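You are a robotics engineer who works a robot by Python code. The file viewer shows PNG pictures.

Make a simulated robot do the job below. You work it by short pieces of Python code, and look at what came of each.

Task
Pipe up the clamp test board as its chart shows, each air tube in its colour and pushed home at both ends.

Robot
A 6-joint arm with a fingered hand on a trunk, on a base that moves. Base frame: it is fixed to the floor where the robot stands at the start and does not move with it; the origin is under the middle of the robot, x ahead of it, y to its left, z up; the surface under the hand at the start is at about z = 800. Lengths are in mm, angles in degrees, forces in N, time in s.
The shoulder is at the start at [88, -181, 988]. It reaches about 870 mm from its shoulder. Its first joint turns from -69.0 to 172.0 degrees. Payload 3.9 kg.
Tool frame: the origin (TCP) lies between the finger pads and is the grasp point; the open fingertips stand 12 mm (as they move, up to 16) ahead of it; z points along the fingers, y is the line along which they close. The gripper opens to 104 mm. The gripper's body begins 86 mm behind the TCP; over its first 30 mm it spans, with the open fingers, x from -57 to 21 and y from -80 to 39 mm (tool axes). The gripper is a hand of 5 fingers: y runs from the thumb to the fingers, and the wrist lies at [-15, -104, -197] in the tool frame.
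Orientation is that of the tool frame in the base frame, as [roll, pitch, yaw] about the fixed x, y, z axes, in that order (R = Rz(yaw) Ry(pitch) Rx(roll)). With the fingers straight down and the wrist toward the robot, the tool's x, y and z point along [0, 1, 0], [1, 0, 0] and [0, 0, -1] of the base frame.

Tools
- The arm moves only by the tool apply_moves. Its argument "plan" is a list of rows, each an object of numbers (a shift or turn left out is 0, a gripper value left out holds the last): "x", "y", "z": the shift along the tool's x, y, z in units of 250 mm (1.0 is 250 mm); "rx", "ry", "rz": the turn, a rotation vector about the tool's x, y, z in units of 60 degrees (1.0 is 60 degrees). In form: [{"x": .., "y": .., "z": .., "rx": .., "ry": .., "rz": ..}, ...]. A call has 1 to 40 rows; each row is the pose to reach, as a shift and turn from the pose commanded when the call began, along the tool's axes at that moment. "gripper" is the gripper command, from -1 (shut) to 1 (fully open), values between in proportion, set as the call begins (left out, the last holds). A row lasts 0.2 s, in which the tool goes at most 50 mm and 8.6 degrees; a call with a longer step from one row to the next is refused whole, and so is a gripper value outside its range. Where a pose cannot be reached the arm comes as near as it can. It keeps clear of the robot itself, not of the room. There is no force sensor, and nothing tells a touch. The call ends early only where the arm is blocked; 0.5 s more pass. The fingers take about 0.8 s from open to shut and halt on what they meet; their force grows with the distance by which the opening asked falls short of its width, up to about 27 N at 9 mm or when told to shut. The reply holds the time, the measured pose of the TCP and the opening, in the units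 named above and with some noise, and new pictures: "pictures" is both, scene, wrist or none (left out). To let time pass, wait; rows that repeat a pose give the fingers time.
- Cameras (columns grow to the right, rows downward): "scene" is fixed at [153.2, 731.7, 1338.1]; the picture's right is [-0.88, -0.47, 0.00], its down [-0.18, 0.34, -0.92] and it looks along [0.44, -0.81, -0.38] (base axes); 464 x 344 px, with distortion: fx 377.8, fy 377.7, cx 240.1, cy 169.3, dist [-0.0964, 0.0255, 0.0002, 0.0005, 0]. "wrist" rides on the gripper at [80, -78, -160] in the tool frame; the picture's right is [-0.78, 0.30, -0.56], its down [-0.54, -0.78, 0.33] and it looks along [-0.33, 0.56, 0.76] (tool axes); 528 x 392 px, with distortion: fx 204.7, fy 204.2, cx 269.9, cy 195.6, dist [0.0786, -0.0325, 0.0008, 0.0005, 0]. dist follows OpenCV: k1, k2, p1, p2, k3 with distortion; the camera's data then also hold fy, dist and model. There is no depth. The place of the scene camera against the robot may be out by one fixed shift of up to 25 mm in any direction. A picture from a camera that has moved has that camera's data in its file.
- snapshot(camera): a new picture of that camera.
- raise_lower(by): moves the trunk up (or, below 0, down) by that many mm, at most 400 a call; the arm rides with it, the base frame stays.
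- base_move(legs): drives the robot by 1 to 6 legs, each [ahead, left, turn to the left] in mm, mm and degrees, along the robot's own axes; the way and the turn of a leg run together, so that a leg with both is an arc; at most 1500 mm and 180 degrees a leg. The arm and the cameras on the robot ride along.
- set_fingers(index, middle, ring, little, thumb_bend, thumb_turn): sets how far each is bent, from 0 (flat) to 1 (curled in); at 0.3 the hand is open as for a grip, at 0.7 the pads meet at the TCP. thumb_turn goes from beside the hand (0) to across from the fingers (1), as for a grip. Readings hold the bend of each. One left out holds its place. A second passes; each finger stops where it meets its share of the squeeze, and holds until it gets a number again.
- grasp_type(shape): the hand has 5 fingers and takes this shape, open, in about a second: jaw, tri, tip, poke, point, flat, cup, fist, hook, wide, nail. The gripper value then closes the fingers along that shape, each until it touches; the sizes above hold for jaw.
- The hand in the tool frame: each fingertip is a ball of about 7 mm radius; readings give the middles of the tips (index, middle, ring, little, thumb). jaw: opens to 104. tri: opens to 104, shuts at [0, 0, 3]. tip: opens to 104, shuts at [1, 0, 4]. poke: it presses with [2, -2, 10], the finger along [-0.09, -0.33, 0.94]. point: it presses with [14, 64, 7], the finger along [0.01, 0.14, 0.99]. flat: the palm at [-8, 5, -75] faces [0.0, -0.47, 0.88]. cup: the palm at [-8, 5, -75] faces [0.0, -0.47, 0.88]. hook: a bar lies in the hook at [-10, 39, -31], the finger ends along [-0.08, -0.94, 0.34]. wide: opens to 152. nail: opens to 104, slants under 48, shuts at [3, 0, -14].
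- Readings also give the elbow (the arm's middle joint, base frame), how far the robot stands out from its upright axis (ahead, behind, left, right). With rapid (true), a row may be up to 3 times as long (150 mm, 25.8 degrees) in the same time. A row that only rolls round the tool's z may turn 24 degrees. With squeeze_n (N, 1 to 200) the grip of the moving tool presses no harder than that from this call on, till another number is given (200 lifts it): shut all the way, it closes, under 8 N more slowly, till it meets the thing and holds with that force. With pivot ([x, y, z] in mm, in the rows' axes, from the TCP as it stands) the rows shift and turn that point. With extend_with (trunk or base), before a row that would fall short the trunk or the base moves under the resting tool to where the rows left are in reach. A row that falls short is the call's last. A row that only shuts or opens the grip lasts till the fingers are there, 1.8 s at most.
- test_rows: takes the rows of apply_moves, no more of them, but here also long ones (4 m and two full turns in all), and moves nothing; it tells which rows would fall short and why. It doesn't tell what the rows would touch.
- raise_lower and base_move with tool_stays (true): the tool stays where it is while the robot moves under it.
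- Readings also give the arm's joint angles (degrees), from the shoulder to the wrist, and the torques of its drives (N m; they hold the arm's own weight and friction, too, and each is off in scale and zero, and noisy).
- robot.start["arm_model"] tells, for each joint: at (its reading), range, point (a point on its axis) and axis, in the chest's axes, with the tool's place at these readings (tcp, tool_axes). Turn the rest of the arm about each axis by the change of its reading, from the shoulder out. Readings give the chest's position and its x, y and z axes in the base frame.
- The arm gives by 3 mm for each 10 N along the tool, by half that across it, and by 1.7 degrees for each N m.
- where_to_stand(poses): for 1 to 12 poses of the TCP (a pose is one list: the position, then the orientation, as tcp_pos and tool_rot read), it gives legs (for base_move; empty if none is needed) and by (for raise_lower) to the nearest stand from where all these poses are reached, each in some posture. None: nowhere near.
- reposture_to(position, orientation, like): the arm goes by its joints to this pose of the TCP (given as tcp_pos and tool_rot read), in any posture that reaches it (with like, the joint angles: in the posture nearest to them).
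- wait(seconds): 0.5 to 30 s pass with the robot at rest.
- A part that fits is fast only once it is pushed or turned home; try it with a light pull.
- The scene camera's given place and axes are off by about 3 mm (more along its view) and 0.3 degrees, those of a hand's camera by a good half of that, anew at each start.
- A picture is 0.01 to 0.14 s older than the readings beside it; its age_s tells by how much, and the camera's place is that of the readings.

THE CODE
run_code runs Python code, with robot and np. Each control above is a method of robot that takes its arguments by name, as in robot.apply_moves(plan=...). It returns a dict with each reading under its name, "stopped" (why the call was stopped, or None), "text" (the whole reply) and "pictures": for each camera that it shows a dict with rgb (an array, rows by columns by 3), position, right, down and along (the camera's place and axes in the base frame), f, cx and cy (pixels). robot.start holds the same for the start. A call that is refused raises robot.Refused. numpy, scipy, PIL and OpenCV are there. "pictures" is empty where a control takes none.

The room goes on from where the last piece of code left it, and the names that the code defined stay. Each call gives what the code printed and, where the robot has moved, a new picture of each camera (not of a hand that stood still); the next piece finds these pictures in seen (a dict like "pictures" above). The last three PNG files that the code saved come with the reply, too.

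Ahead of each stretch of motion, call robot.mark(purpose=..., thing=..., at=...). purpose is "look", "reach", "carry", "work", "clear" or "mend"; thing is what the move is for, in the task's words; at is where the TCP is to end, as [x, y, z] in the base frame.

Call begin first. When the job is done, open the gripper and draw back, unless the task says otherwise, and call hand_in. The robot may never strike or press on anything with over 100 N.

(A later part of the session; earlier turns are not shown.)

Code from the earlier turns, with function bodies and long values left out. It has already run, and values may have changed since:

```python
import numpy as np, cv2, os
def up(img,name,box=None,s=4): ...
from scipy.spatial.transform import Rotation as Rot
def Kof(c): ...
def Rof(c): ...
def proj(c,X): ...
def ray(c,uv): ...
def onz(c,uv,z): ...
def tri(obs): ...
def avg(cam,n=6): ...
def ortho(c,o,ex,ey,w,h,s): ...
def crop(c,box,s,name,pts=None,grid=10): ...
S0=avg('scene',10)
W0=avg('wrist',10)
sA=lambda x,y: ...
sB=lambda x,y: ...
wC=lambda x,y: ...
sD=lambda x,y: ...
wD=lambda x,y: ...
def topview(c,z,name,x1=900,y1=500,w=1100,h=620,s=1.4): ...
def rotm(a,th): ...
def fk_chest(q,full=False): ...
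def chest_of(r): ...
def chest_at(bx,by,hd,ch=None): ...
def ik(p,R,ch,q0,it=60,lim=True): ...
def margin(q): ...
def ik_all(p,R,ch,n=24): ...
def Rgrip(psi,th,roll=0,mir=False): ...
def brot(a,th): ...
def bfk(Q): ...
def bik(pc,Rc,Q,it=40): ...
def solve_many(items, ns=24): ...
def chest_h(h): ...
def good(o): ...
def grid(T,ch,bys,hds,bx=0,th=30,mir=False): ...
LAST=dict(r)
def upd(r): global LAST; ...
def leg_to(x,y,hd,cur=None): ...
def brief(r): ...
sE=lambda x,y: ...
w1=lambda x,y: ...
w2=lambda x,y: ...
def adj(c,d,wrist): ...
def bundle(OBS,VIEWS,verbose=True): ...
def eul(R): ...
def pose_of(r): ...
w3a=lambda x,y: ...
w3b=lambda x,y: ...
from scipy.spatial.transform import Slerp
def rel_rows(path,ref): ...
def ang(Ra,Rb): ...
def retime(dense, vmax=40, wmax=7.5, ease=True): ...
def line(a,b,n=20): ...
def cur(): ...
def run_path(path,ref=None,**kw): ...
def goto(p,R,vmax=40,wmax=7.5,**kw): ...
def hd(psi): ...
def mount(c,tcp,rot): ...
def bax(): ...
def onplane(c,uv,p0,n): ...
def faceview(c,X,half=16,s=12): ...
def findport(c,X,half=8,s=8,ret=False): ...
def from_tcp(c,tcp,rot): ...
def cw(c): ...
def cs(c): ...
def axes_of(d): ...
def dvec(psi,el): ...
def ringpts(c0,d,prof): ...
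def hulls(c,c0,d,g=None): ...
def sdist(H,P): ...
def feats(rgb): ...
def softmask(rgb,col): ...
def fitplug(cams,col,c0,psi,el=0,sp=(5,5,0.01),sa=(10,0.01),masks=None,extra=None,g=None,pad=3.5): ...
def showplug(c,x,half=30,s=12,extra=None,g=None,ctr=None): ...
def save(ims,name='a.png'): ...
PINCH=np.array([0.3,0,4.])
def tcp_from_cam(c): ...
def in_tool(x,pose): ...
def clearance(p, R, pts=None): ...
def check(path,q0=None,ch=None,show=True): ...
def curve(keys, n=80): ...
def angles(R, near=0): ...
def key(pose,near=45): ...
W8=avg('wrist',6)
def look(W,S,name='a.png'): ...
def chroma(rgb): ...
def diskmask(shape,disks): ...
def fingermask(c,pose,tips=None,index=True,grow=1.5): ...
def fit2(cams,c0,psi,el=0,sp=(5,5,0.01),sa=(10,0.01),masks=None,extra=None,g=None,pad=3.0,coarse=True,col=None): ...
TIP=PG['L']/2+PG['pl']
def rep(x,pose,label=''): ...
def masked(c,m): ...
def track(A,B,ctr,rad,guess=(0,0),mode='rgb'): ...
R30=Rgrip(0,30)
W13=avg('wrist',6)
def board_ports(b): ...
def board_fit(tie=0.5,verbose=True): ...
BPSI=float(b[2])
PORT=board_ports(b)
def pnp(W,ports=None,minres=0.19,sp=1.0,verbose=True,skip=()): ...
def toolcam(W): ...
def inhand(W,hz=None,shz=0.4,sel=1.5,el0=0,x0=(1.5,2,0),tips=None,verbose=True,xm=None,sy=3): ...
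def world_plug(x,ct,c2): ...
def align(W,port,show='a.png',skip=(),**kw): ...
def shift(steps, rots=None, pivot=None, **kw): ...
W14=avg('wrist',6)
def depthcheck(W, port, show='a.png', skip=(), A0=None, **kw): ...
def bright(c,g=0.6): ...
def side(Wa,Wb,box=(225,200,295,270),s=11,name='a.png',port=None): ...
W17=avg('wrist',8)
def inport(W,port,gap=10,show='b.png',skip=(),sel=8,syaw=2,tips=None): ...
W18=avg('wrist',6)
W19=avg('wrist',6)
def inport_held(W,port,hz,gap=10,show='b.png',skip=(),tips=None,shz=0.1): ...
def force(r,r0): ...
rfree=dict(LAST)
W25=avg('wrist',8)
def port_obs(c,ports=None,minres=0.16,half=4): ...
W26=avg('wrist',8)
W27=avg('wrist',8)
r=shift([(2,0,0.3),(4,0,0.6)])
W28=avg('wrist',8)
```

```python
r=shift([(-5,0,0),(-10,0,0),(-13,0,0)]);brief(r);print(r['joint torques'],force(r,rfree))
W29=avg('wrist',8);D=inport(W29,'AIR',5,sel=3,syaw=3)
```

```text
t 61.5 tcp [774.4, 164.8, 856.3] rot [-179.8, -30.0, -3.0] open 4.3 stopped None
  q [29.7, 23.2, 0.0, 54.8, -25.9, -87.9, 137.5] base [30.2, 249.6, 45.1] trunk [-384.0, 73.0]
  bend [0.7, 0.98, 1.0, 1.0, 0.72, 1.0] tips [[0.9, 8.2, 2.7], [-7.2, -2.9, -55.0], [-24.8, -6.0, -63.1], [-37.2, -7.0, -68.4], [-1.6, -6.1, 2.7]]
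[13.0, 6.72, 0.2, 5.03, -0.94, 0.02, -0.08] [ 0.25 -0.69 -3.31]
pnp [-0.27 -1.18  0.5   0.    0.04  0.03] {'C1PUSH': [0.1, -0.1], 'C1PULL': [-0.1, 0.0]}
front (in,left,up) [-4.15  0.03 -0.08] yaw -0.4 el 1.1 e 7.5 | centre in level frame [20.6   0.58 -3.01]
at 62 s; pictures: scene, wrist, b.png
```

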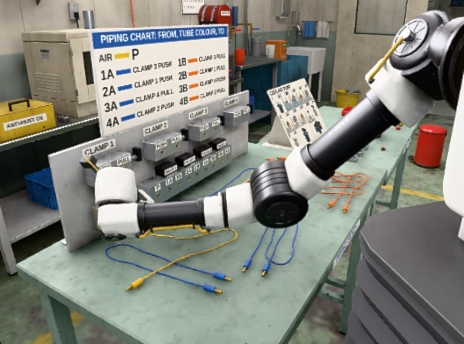

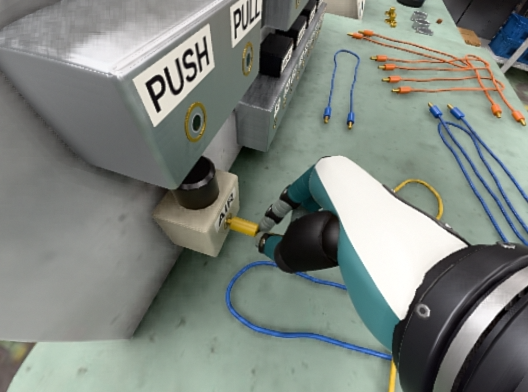

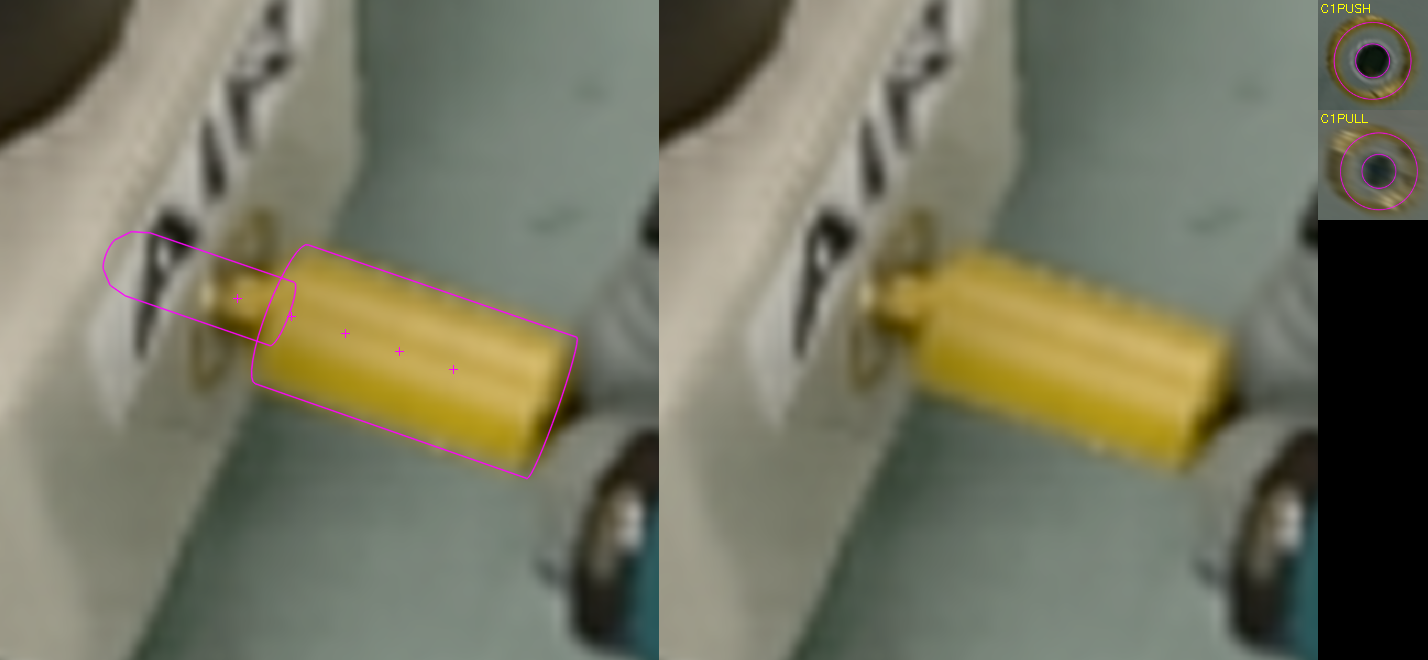

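```python
r=shift([(4,0,0.3),(8,0,0.6),(12,0,0.9),(15,0,1.0),(18,0,1.0)]);brief(r);print(r['joint torques'],force(r,rfree))
W30=avg('wrist',8);D=inport(W30,'AIR',1,sel=3,syaw=3)
```

```text
t 63.1 tcp [787.0, 164.2, 859.2] rot [179.8, -29.6, -3.2] open 1.4 stopped None
  q [34.0, 23.4, 0.0, 47.8, -26.8, -85.2, 137.5] base [30.0, 249.6, 45.1] trunk [-384.0, 73.0]
  bend [0.66, 0.98, 1.0, 1.0, 0.71, 1.0] tips [[1.2, 10.1, 3.9], [-7.2, -2.9, -55.0], [-24.4, -5.2, -61.9], [-35.4, -6.8, -66.9], [-8.7, -5.4, 1.6]]
[16.52, 9.18, -0.03, 6.12, -1.38, 2.25, 0.2] [13.12  0.4  -5.52]
pnp [-0.32 -0.94  2.4   0.08  0.03 -0.02] {'C1PUSH': [0.0, -0.1], 'C1PULL': [-0.0, 0.1]}
front (in,left,up) [ 0.36 -0.22 -0.  ] yaw -0.1 el 0.1 e 7.4 | centre in level frame [11.76  2.29 -3.98]
at 63 s; pictures: scene, wrist, b.png
```

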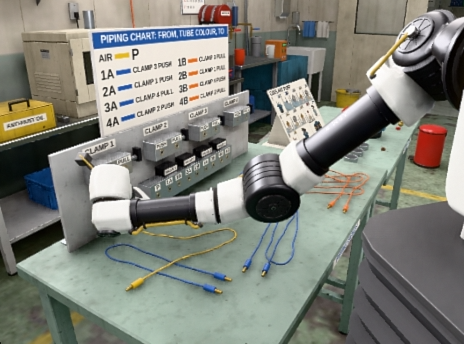

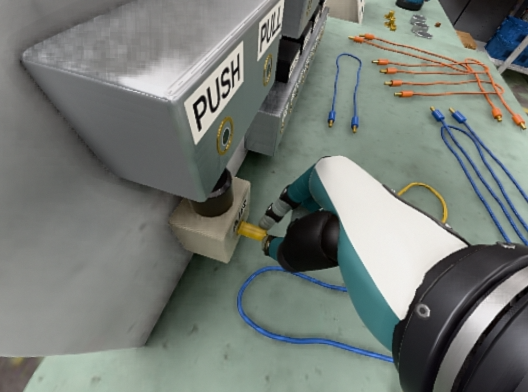

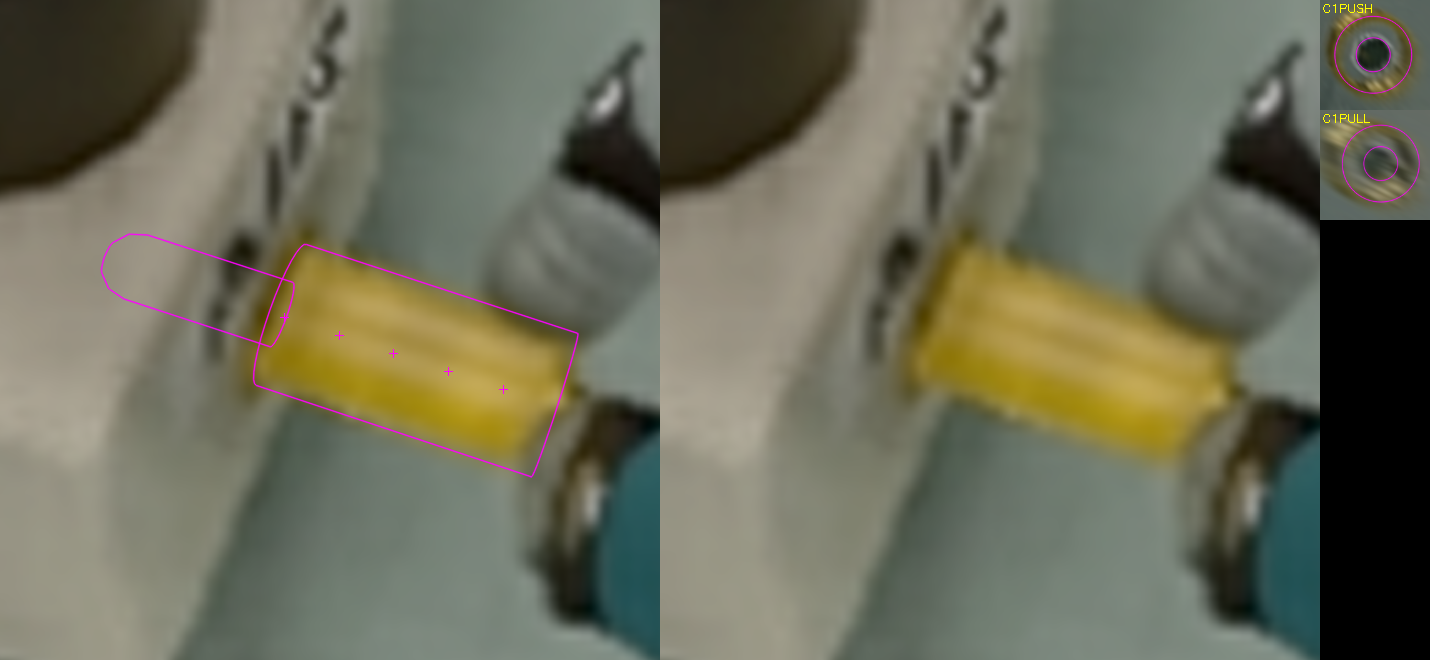

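```python
r=shift([(-2,0,0),(-2,0,-0.5),(0,0,-1),(3,0.5,-1.5),(3,0.5,-1.5)],gripper=-0.55);brief(r);print(r['joint torques'],force(r,rfree))
W31=avg('wrist',6);D=inport(W31,'AIR',0,sel=1,syaw=1,show='a.png')
r=shift([(0,0,0)]*4,gripper=-1,squeeze_n=14);brief(r);print(r['joint torques'],force(r,rfree))
r=shift([(-2,0,0),(-4,0,0),(-5,0,0)]);brief(r);print(r['joint torques'],force(r,rfree))
W32=avg('wrist',6);D=inport(W32,'AIR',0,sel=1,syaw=1)
```

```text
t 64.4 tcp [794.6, 165.5, 856.7] rot [180.0, -30.0, -3.1] open 22.0 stopped None
  q [35.1, 23.3, 0.0, 45.4, -27.5, -83.4, 138.1] base [30.0, 249.6, 45.1] trunk [-384.0, 73.0]
  bend [0.6, 0.93, 0.95, 0.96, 0.61, 1.0] tips [[-0.4, 18.9, 4.1], [-8.5, -4.3, -46.2], [-24.8, -7.3, -54.3], [-36.6, -7.8, -62.4], [0.1, -20.1, 2.7]]
[14.97, 7.94, -0.11, 5.78, -1.4, -0.16, 0.01] [-0.75 -0.76  0.09]
pnp [-0.25 -2.55  4.86  0.25 -0.01 -0.14] {'C1PUSH': [-0.1, -0.2], 'C1PULL': [0.1, 0.3]}
front (in,left,up) [ 0.94 -1.79  0.  ] yaw 0.0 el -0.0 e 7.8 | centre in level frame [3.18 1.62 2.57]
t 66.9 tcp [794.9, 165.7, 856.2] rot [180.0, -30.0, -3.1] open 5.9 stopped None
  q [35.3, 23.2, 0.0, 45.1, -27.6, -83.3, 138.3] base [29.9, 249.6, 45.1] trunk [-384.0, 73.0]
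  bend [0.66, 1.0, 1.0, 1.0, 0.68, 1.0] tips [[1.3, 10.4, 4.9], [-8.4, -1.6, -59.5], [-24.8, -6.1, -66.1], [-36.7, -5.0, -71.3], [0.2, -10.0, 3.3]]
[16.39, 6.87, 0.08, 6.04, -1.59, 0.19, 0.0] [-0.53  1.05  1.12]
t 68.0 tcp [791.7, 165.0, 856.2] rot [-180.0, -29.9, -3.1] open 5.4 stopped None
  q [34.1, 23.2, 0.0, 47.3, -27.3, -84.5, 138.1] base [30.0, 249.6, 45.1] trunk [-384.0, 73.0]
  bend [0.66, 1.0, 1.0, 1.0, 0.68, 1.0] tips [[5.3, 11.4, 5.4], [-9.2, -2.5, -59.8], [-25.0, -4.0, -66.2], [-36.7, -5.0, -71.3], [3.2, -9.2, 2.9]]
[16.96, 5.97, 0.2, 6.43, -1.79, -0.08, -0.04] [-3.45  2.11  3.46]
pnp [-0.85 -0.79  2.06  0.08  0.05  0.  ] {'C1PUSH': [0.0, -0.1], 'C1PULL': [-0.0, 0.1]}
front (in,left,up) [ 0.24 -0.53  0.  ] yaw -0.2 el 0.1 e 5.9 | centre in level frame [ 6.61  0.66 -0.18]
at 68 s; pictures: scene, wrist, a.png, b.png
```

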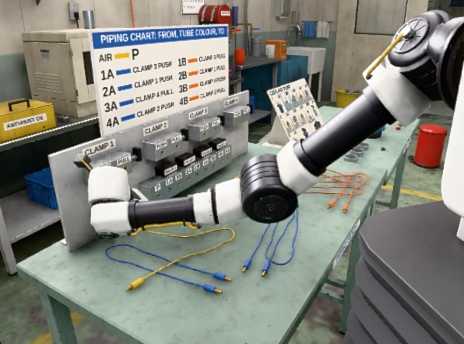

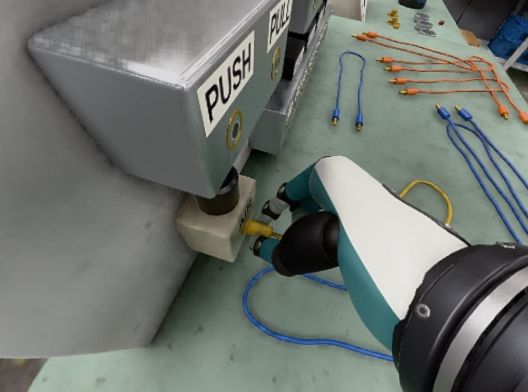

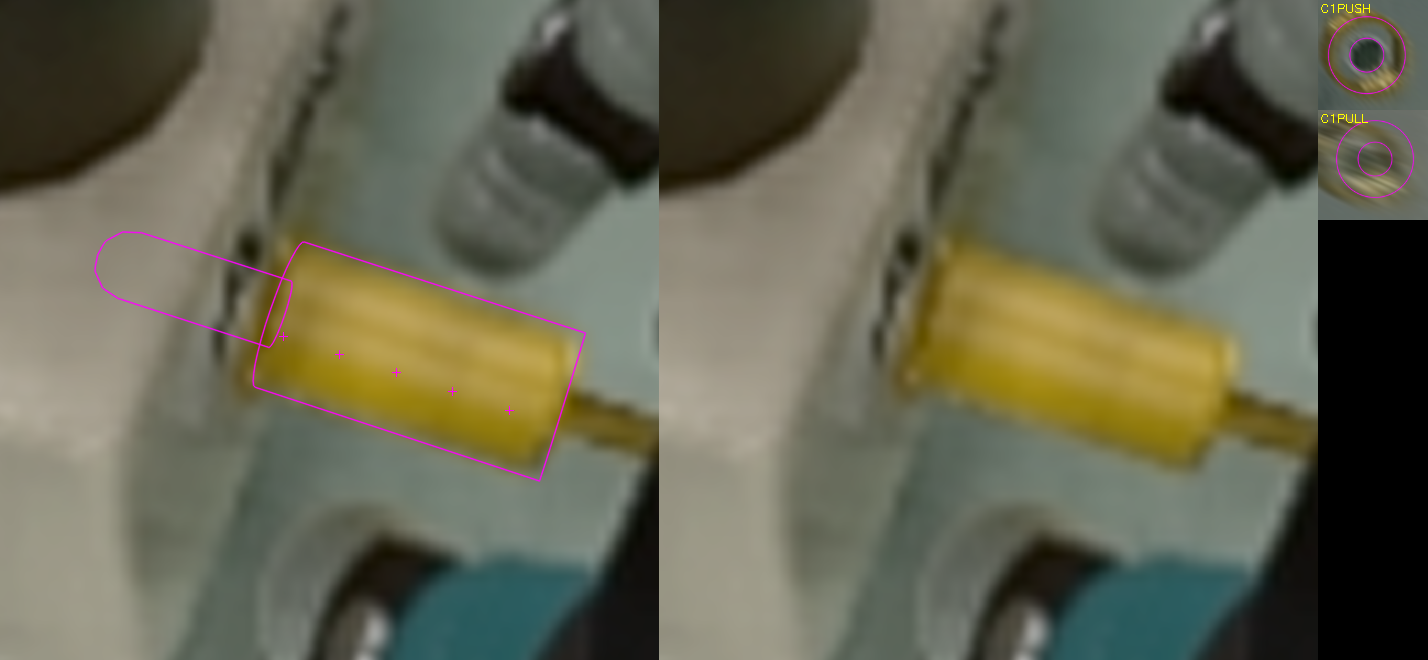

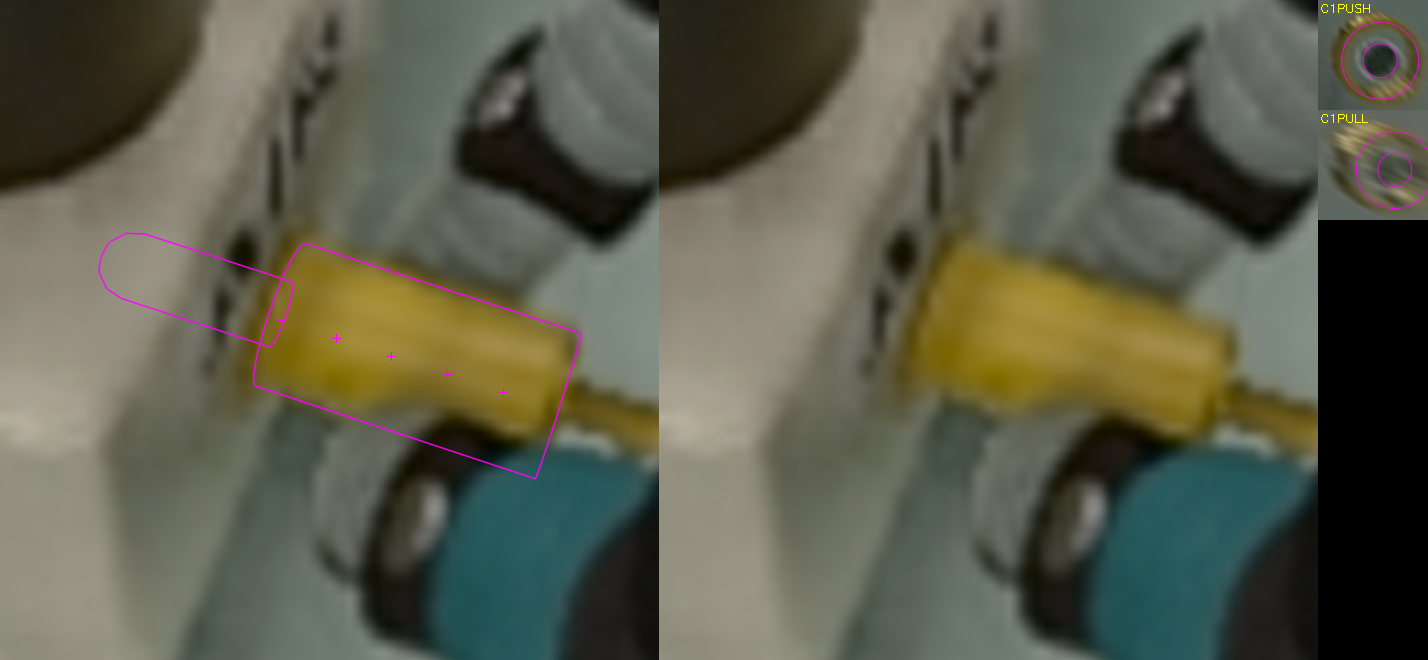

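```python
def pose_from(c2):
    ct=toolcam(W0);M=Rof(c2).T@Rof(ct);return c2['position']-M@ct['position'],Rot.from_matrix(M@R30).as_matrix()
for Wk,t in [(W8,(752.4,165.5,859.3)),(W13,(762.3,161.5,861.2)),(W14,(779.0,162.7,859.7)),(W17,(785.6,162.6,864.1)),(W18,(783.8,165.7,852.1)),(W19,(782.7,164.9,856.0)),(W25,(789.5,160.3,858.4)),(W26,(767.9,164.8,859.1)),(W27,(775.0,164.3,857.2)),(W29,(774.4,164.8,856.3))]:
    c2,_=pnp(Wk,ports=['C1PUSH','C1PULL']+(['AIR'] if Wk in (W8,W13) else []) if False else (['C1PUSH','C1PULL','AIR'] if (Wk is W8 or Wk is W13) else ['C1PUSH','C1PULL']),verbose=False)
    a=pose_from(c2)[0];b_=tcp_from_cam(Wk)[0];print('pnp-reading',a-t,' pnp-campose',a-b_)
Sx=avg('scene',6)
print(fit2([cs(Sx)],[639,290,806.4],92)[0],fit2([cs(S0)],[639,290,806.4],92)[0])
```

```text
pnp-reading [-0.51 -0.97 -0.84]  pnp-campose [ 0.18  0.41 -0.01]
pnp-reading [ 0.25 -0.92 -0.7 ]  pnp-campose [-0.16 -0.1   0.01]
pnp-reading [-1.22 -1.55  0.61]  pnp-campose [-0.33 -1.56  1.18]
pnp-reading [ 0.57 -0.67  0.73]  pnp-campose [ 0.86 -0.42  0.17]
pnp-reading [ 0.26 -2.62  0.5 ]  pnp-campose [-0.16 -1.48  1.25]
pnp-reading [ 1.32 -1.16  0.33]  pnp-campose [ 0.38 -0.66  0.66]
pnp-reading [ 0.26 -0.5   0.33]  pnp-campose [ 0.12 -1.47 -0.17]
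pnp-reading [ 0.27 -0.22 -0.21]  pnp-campose [-0.19  0.77 -0.14]
pnp-reading [ 0.95 -0.45 -0.01]  pnp-campose [ 0.53 -0.05  0.27]
pnp-reading [-0.21 -0.3   1.63]  pnp-campose [ 0.72 -1.12  0.2 ]
[640.71 277.23 806.4   82.45   0.  ] [637.72 290.66 806.4   92.55   0.  ]
at 68 s; pictures: none, as the robot has not moved
```

```python
TZ=806.3;TH=30
OPEN=-0.5
def grasp_pose(c,psi,th=None,back=0.0,zc=None):
    R=Rgrip(psi,TH if th is None else th);p=np.array([c[0],c[1],809.0 if zc is None else zc])-back*hd(psi)-R@PINCH
    return p,R
def settled():
    W=avg('wrist',5);a,Ra=tcp_from_cam(W);b_,Rb=cur()
    return W,(a,Ra)
def go(keys,vmax=40,wmax=7.5,ref=None,dry=False,**kw):
    ref=ref or cur();k0=key(ref,keys[0][1]);path=retime(curve([k0]+keys),vmax,wmax)
    o,q=check(path)
    ok=o[:,0].max()<1 and o[:,1].min()>3 and o[:,2].min()>15
    if dry or not ok:
        if not ok:print('NOT RUN');print(o.round(0))
        return None
    r=run_path(path,ref,**kw);brief(r);return r
def pregrasp_key(c,psi,up=26):
    p,R=grasp_pose(c,psi);return (p+[0,0,up]-6*hd(psi),psi,TH,0)
def measure_plug(c,psi,name='a.png',z=None,n=5):
    W=avg('wrist',n);P=tcp_from_cam(W);m=fingermask(cw(W),P)
    x,sd,e=fit2([cw(W)],[c[0],c[1],z or TZ],psi,masks=[m]);print('plug',x,'e %.1f'%e,'hand',P[0])
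    save([showplug(cw(W),x,45,8)],name)
    return x,W,P
p0,R0=cur();k0=key((p0,R0),0)
cY=np.array([642,276.3,TZ]);psi=82
kk=pregrasp_key(cY,psi)
robot.mark(purpose='clear',thing='yellow air tube, first end',at=(p0+[-8,0,0]).tolist())
r=shift([(2,0,0),(3,0,0)],gripper=OPEN);brief(r)
robot.mark(purpose='reach',thing='yellow air tube, second end',at=kk[0].tolist())
p0,R0=cur()
r=go([(p0+[-30,0,45],-3,30,0),(np.array([690,215,915.]),30,30,0),(kk[0]+[0,-10,40],psi-3,30,0),kk])
x,W,P=measure_plug(cY,psi)
```

```text
t 69.7 tcp [793.8, 164.5, 857.2] rot [-180.0, -29.9, -3.1] open 25.2 stopped None
  q [34.6, 23.3, 0.0, 46.5, -27.4, -84.0, 138.0] base [30.0, 249.6, 45.1] trunk [-384.0, 73.0]
  bend [0.59, 0.93, 0.95, 0.96, 0.6, 1.0] tips [[0.1, 20.5, 3.6], [-10.1, -4.6, -47.1], [-25.2, -8.0, -56.4], [-36.3, -7.3, -62.0], [-0.4, -20.9, 2.8]]
rows 13 ikerr 0.0 margin 24 sv 75 dq 15 board 21 table 42 q end [-11.  34.   0. 102.   8. -48.  80.]
t 73.5 tcp [641.2, 269.2, 837.8] rot [179.9, -30.0, 81.8] open 25.2 stopped None
  q [-11.2, 34.2, 0.0, 103.2, 7.5, -49.0, 80.6] base [29.9, 249.6, 45.1] trunk [-384.0, 73.0]
  bend [0.59, 0.93, 0.95, 0.96, 0.6, 1.0] tips [[0.1, 20.5, 3.6], [-10.1, -4.6, -47.1], [-24.8, -6.8, -54.5], [-36.3, -7.3, -62.0], [-0.4, -20.9, 2.8]]
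plug [641.2  277.08 806.3   81.29  -0.  ] e 6.6 hand [640.97 268.76 837.51]
at 74 s; pictures: scene, wrist, a.png
```

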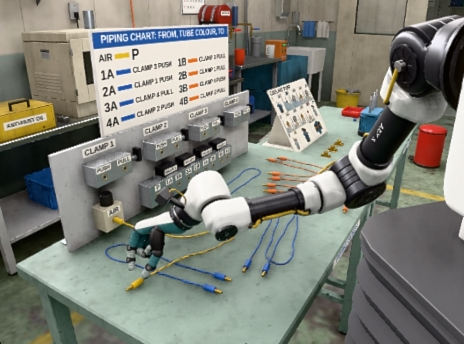

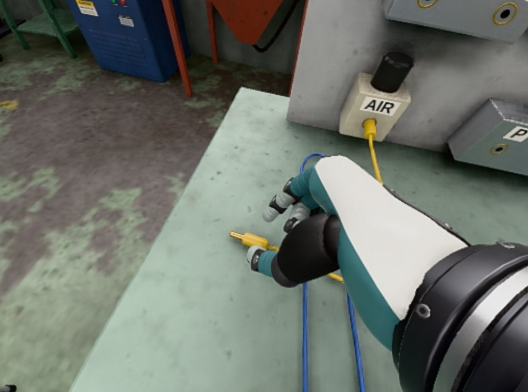

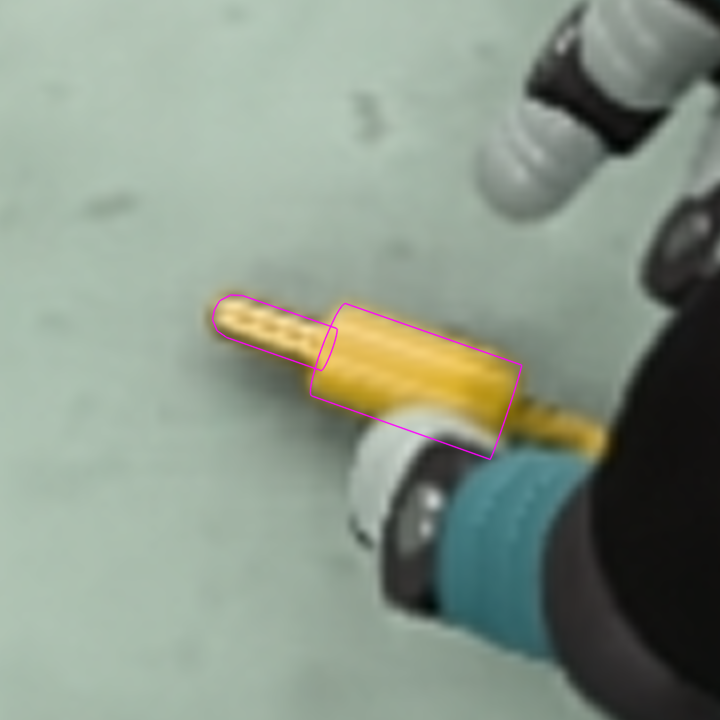

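```python
def descend(x,P,back=0.5,ztcp=809.3,lat=1.0):
    psi=x[3];R=Rgrip(psi,TH);pg=np.array([x[0],x[1],0])-(2.2+back)*hd(psi)-lat*hd(psi+90);pg[2]=ztcp
    pr,Rr=cur();ref=(0.5*(P[0]+pr),P[1])
    dz=ref[0][2]-pg[2];sl=Slerp([0,1],Rot.from_matrix([ref[1],R]));path=[]
    n=max(2,int(np.ceil(np.linalg.norm((pg-ref[0])[:2])/12)),int(np.ceil(ang(ref[1],R)/6)))
    for t in np.linspace(0,1,n+1)[1:]:
        p=ref[0]+(pg-ref[0])*t;p[2]=ref[0][2]-(dz-14)*t;path.append((p,sl(t).as_matrix()))
    path+=[(pg+[0,0,z],R) for z in (6,2,0)]
    r=run_path(path,ref);brief(r);return r
def close(sq=8,n=5):
    r=upd(robot.apply_moves(plan=[dict(x=0)]*n,gripper=-1,squeeze_n=sq));brief(r);return r
def held(name='a.png',hz=None):
    W=avg('wrist',5);x,ct,m=inhand(W,hz=hz);save([showplug(bright(ct,.8),x,30,11)],name);return x,W
robot.mark(purpose='reach',thing='yellow air tube, second end',at=[float(x[0]),float(x[1]),811])
descend(x,P);close(8)
xh,Wg=held();Pg=tcp_from_cam(Wg);print(Pg[0])
```

```text
t 74.7 tcp [640.8, 273.4, 812.8] rot [-180.0, -30.1, 81.3] open 25.5 stopped None
  q [-9.3, 30.1, 0.0, 98.3, 5.2, -45.9, 78.4] base [30.0, 249.6, 45.1] trunk [-384.0, 73.0]
  bend [0.59, 0.93, 0.95, 0.96, 0.6, 1.0] tips [[0.1, 20.5, 3.6], [-10.1, -4.6, -47.1], [-24.8, -6.8, -54.5], [-36.3, -7.3, -62.0], [-0.4, -20.9, 2.8]]
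t 76.2 tcp [641.4, 274.6, 812.6] rot [180.0, -30.4, 81.5] open 8.6 stopped None
  q [-9.4, 30.2, 0.0, 98.1, 5.3, -45.4, 78.5] base [29.9, 249.6, 45.1] trunk [-384.0, 73.0]
  bend [0.69, 0.96, 0.98, 1.0, 0.66, 1.0] tips [[2.1, 7.9, 3.7], [-9.1, -2.6, -52.4], [-24.8, -6.8, -59.8], [-36.0, -8.2, -66.7], [1.9, -13.6, 2.5]]
in hand [ 3.27  2.82 -5.98 -0.69 -0.05] tip [32.16  2.47 -6.  ] e 9.7
[641.   273.98 812.04]
at 76 s; pictures: scene, wrist, a.png
```

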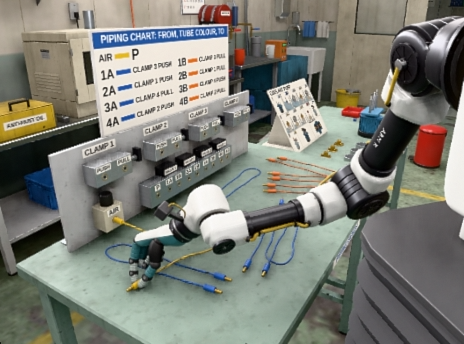

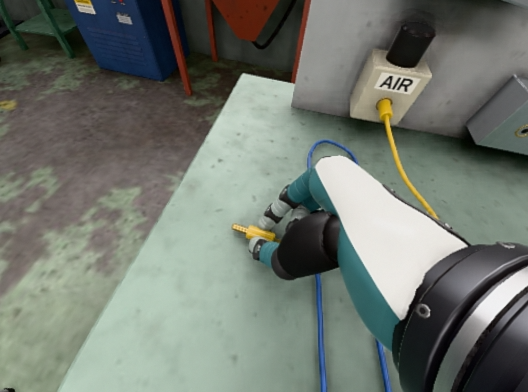

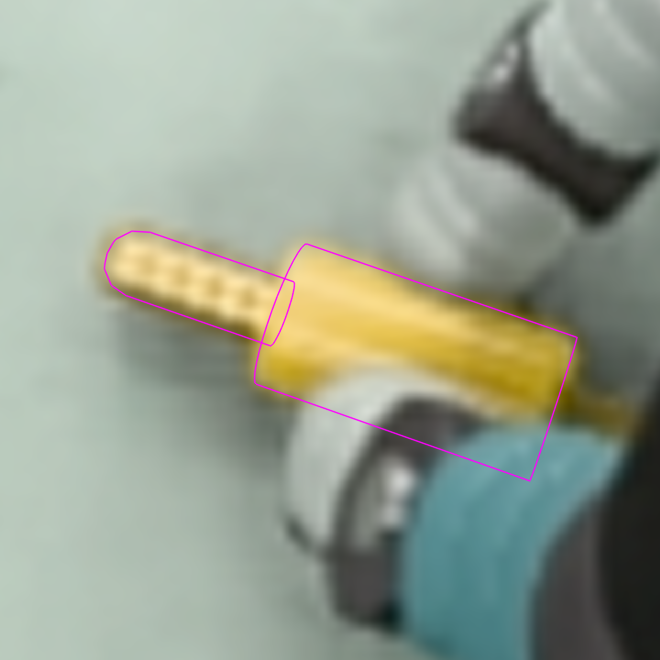

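```python
psi=x[3];CMD=(np.array([x[0],x[1],0])-2.7*hd(psi)-1.0*hd(psi+90)+[0,0,809.3],Rgrip(psi,30))
def run_path(path,ref=None,**kw):
    global CMD
    ref=ref or CMD
    r=upd(robot.apply_moves(plan=rel_rows(path,ref),**kw))
    if r.get('stopped') or 'short' in r['text']: print('!!',r['text'])
    CMD=path[-1];return r
def shift(steps,rots=None,pivot=None,**kw):
    n,u,w=bax();p,R=CMD;path=[]
    for i,s in enumerate(steps):
        d=s[0]*n+s[1]*u+s[2]*w;Q=np.eye(3)
        if rots is not None:Q=rotm(w,np.radians(rots[i][0]))@rotm(-u,np.radians(rots[i][1]))
        pv=np.zeros(3) if pivot is None else R@np.array(pivot)
        path.append((p+d+pv-Q@pv,Q@R))
    return run_path(path,(p,R),**kw)
def go(keys,vmax=40,wmax=7.5,dry=False,pre=None,post=None,**kw):
    ref=CMD;pre=pre or [];k0=key(pre[-1] if pre else ref,keys[0][1]);path=pre+retime(curve([k0]+keys),vmax,wmax)+(post or [])
    o,q=check(path)
    ok=o[:,0].max()<1 and o[:,1].min()>3 and o[:,2].min()>15
    if dry or not ok:
        if not ok:print('NOT RUN');print(o.round(0))
        return None
    r=run_path(path,ref,**kw);brief(r);return r
def port_key(port,xh,stand=14):
    n,u,w=bax();psi=BPSI-xh[3];Rl=rotm(w,np.radians(psi));tip=xh[:3]+TIP*dvec(xh[3],0)
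    return (PORT[port]-stand*n-Rl@tip,psi,TH,0)
def liftrows(zs=(7,16)): return [(CMD[0]+[0,0,z],CMD[1]) for z in zs]
kk=port_key('P',xh);n,u,w=bax()
robot.mark(purpose='carry',thing='yellow air tube, second end, to P',at=kk[0].tolist())
p0=CMD[0]
r=go([(p0+[0,-10,70],psi,30,0),(np.array([640,130,915.]),40,30,0),(kk[0]-70*n+[0,10,25],5,30,0),(kk[0]-25*n,kk[1],30,0),kk],pre=liftrows())
W=avg('wrist',6);A=align(W,'P',x0=(xh[0],xh[1],xh[3]))
```

```text
rows 15 ikerr 0.0 margin 27 sv 45 dq 13 board 35 table 20 q end [  6.  44.   0.  72.  -2. -85. 140.]
t 80.6 tcp [758.8, 2.2, 861.4] rot [-179.7, -29.7, -1.8] open 8.3 stopped None
  q [4.4, 44.7, 0.0, 73.9, -1.1, -85.7, 140.7] base [29.9, 249.6, 45.1] trunk [-384.0, 73.0]
  bend [0.69, 0.98, 1.0, 1.0, 0.66, 1.0] tips [[1.3, 8.0, 3.8], [-7.6, -3.0, -55.2], [-25.0, -4.2, -62.7], [-36.2, -7.6, -68.0], [1.9, -13.6, 2.5]]
pnp [-0.16 -0.93  0.14 -0.12  0.02 -0.05] {'P': [0.1, -0.2], '1A': [-0.3, 0.1], 'C2PUSH': [-0.1, 0.1], 'C2PULL': [0.1, -0.1]}
in hand [ 3.42  3.93 -5.99 -6.14  0.06] tip [32.16  0.84 -5.96] e 7.2
tip - port (in, left, up) [-12.53  -2.15   0.35] yaw -5.1 el -0.2
at 81 s; pictures: scene, wrist, a.png
```

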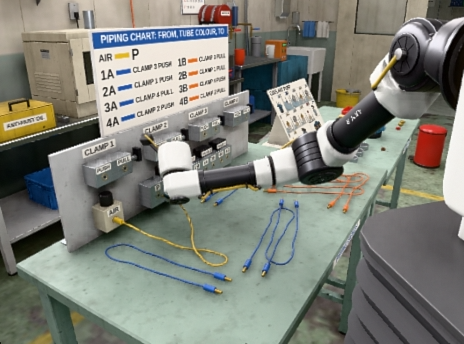

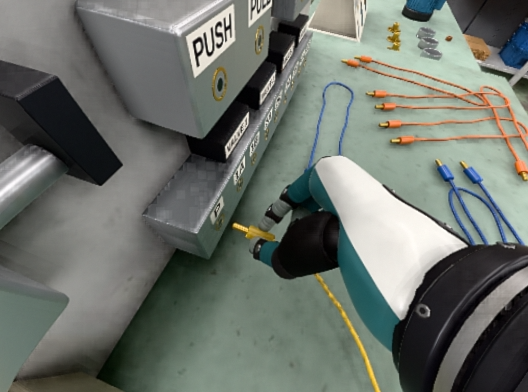

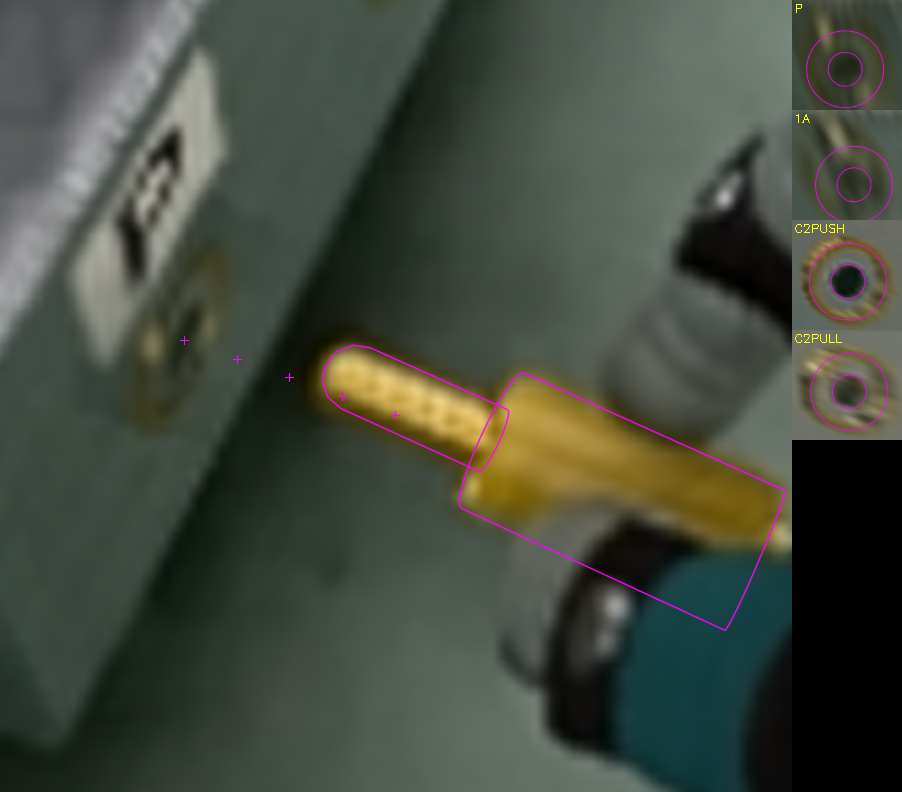

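```python
Wp=avg('wrist',12)
for el0 in (-6,0,6,12,18):
    x_,ct,m=inhand(Wp,el0=el0,sel=0.1,x0=(3.4,3.9,-6+el0*.45))
print('free');x_,ct,m=inhand(Wp,sel=100,x0=(3.4,3.9,-6))
print('on table');inhand(Wg,sel=100,x0=(3.3,2.8,0))
Sx=avg('scene',5);mm=proj(cs(Sx),PORT['P'])[0]
save([crop(bright(Wp,.7),(225,205,290,260),12,None,None,0),crop(bright(Wg,.9),(225,205,290,260),12,None,None,0)],'a.png')
crop(Sx,(mm[0]-25,mm[1]-25,mm[0]+55,mm[1]+35),10,'b.png',[mm],0);
```

```text
in hand [ 3.73  3.99 -5.99 -8.84 -6.  ] tip [32.13 -0.42 -9.01] e 7.9
in hand [ 3.42  3.94 -5.99 -6.18  0.  ] tip [32.16  0.83 -5.99] e 7.2
in hand [ 3.42  3.91 -6.   -3.7   6.  ] tip [32.1   2.05 -2.98] e 7.2
in hand [ 3.52  3.91 -6.01 -1.32 12.  ] tip [31.78  3.26 -0.  ] e 7.8
in hand [ 3.4   3.97 -6.01  1.07 18.  ] tip [30.88  4.48  2.92] e 8.3
free
in hand [ 3.35  3.89 -5.99 -4.75  3.2 ] tip [32.11  1.5  -4.38] e 7.1
on table
in hand [ 3.28  2.81 -5.98 -0.89 -0.59] tip [32.17  2.36 -6.28] e 9.7
at 81 s; pictures: a.png, b.png
```

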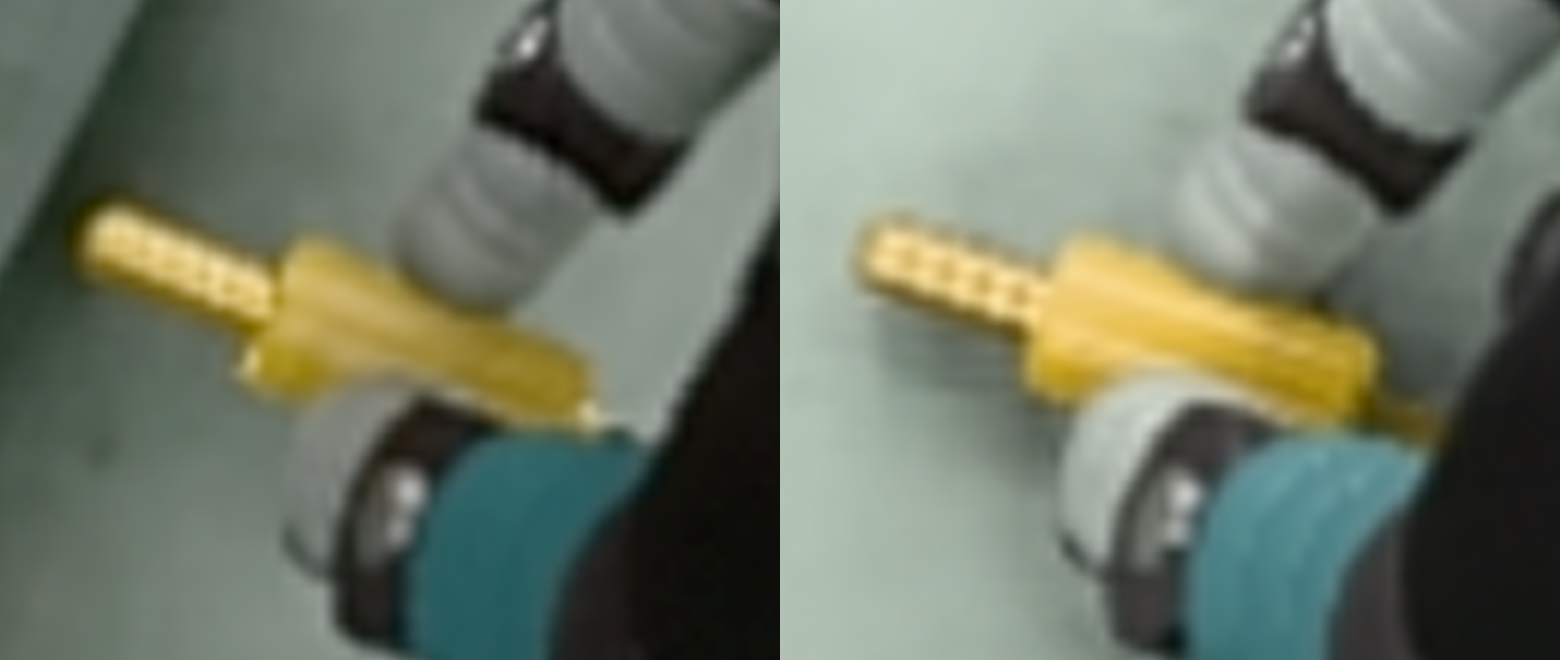

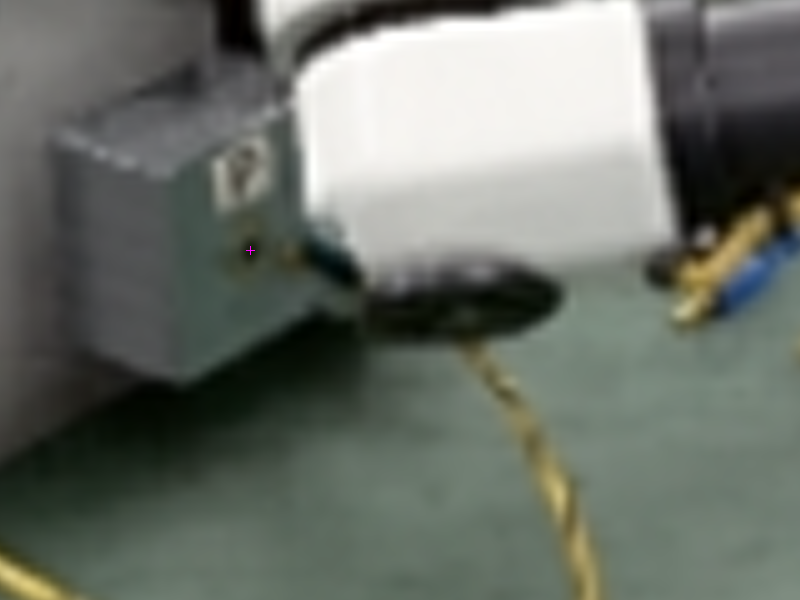

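```python
Sx=avg('scene',14);n,u,w=bax();c=cs(Sx)
hyp=[PORT['P']+(-15.4)*n+(-2.15+0.41*dz)*u+(0.35+dz)*w for dz in (-3,0,3,6)]
pts=list(proj(c,hyp))+[mm];print(np.array(pts)-mm)
ch_=chroma(Sx['rgb']);Y=np.clip((ch_[...,0]-ch_[...,1])*4+40,0,255).astype(np.uint8);cY_=dict(Sx,rgb=np.dstack([Y]*3))
save([crop(bright(Sx,.7),(mm[0]-8,mm[1]-9,mm[0]+12,mm[1]+9),36,None,pts,0),crop(cY_,(mm[0]-8,mm[1]-9,mm[0]+12,mm[1]+9),36,None,pts,0)],'a.png')
```

```text
[[ 5.01  1.68]
 [ 4.63  0.89]
 [ 4.25  0.09]
 [ 3.87 -0.71]
 [ 0.    0.  ]]
at 81 s; pictures: a.png
```

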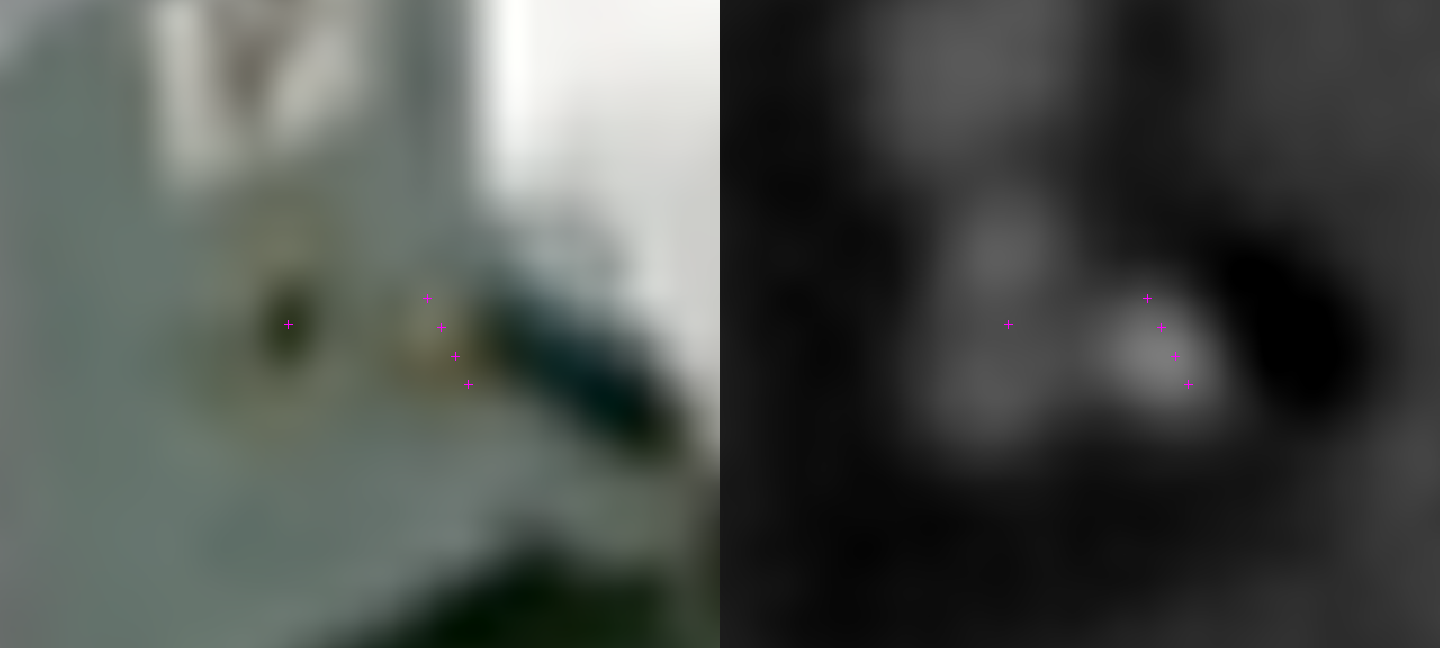

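```python
def start_in(A,depth=7.5,zb=-0.6,dyaw=None,de=0):
    x=A['x'];pv=R30.T@(x[:3]+TIP*dvec(x[3],x[4]));o=A['off'];yw=-A['yaw'] if dyaw is None else dyaw
    L=-o[0];l=-o[1];v=-o[2]+zb
    steps=[(max(L-4,0)*.4,l*.6,v*.6),(max(L-4,0)*.8,l,v),(L-2,l,v)]+[(L+d,l,v) for d in np.linspace(1,depth,max(2,int(round(depth/2.4))+1))]
    rots=[(yw*.6,de*.6)]+[(yw,de)]*(len(steps)-1)
    r=shift(steps,rots,pv);brief(r);return r
rfree=dict(LAST)
robot.mark(purpose='work',thing='yellow air tube, second end, into P',at=(CMD[0]+20*n).tolist())
r=start_in(A);print(force(r,rfree))
W=avg('wrist',6);D=inport_held(W,'P',-6,9)
```

```text
t 82.5 tcp [778.4, 1.1, 861.0] rot [-179.4, -30.0, 3.1] open 0.2 stopped None
  q [5.3, 45.5, 0.0, 70.7, -0.6, -79.3, 136.6] base [29.9, 249.6, 45.1] trunk [-384.0, 73.0]
  bend [0.69, 0.94, 0.96, 0.97, 0.69, 1.0] tips [[1.5, 6.0, 4.0], [-7.7, -3.9, -48.8], [-25.2, -7.1, -57.0], [-35.5, -7.7, -62.9], [-0.8, -8.1, 3.0]]
[ 1.47 -0.51 -0.7 ]
pnp [-0.39 -0.58  0.72  0.09  0.06 -0.01] {'C2PUSH': [0.0, -0.1], 'C2PULL': [-0.0, 0.2]}
gap 14.2 centre off axis (left,up) [ 0.24 -0.44] yaw -1.2 el 1.0 e 8.6 | centre in level frame [-0.41  4.34 -6.  ] port in level frame [26.11  1.24 -5.45]
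at 83 s; pictures: scene, wrist, b.png
```

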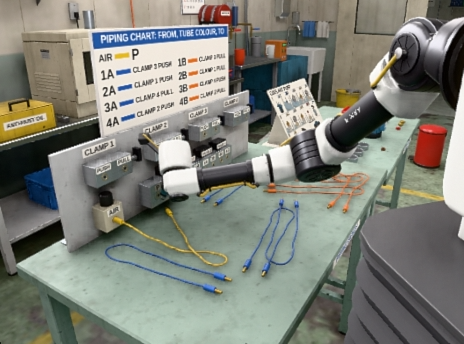

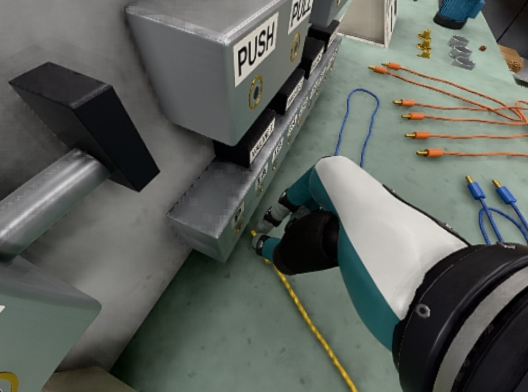

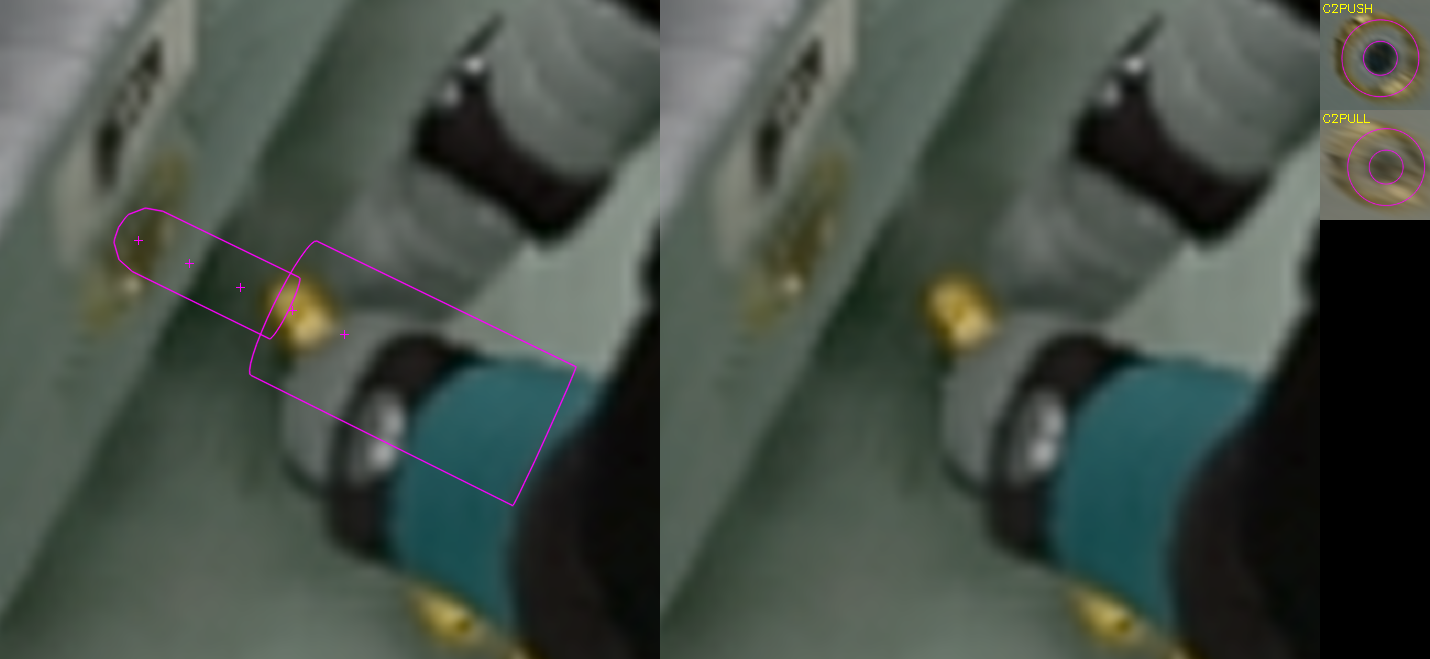

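```python
Sx=avg('scene',8);W=avg('wrist',6);c2,_=pnp(W,ports=['C2PUSH','C2PULL'])
c0=onz(cs(Sx),[(169.5,213)],TZ)[0];print(c0)
x,sd,e=fit2([cs(Sx),c2],c0,-35,masks=[None,fingermask(c2,pose_from(c2))],sa=(20,.01));print(x,sd,e)
save([showplug(cs(Sx),x,22,16),showplug(c2,x,40,9)])
for th in (30,35,40,45):
    p,R=grasp_pose(x,x[3],th);print(th,clearance(p,R))
n,u,w=bax();print('from face',(PORT['P']-x[:3])@n)
```

```text
pnp [-0.38 -0.56  0.7   0.09  0.05 -0.  ] {'C2PUSH': [0.0, -0.1], 'C2PULL': [-0.0, 0.1]}
[768.15   3.14 806.3 ]
[774.49  -1.08 806.3  -33.96   0.  ] [0.41 0.36 0.01 0.74 0.01] 4.131448203164174
30 (np.float64(-24.0), np.float64(15.687168574084126))
35 (np.float64(-11.234391027214931), np.float64(10.271557906942235))
40 (np.float64(2.071272344516185), np.float64(4.762553274359334))
45 (np.float64(11.167847374233748), np.float64(-0.7979184719828254))
from face 29.477681037224954
at 83 s; pictures: a.png
```

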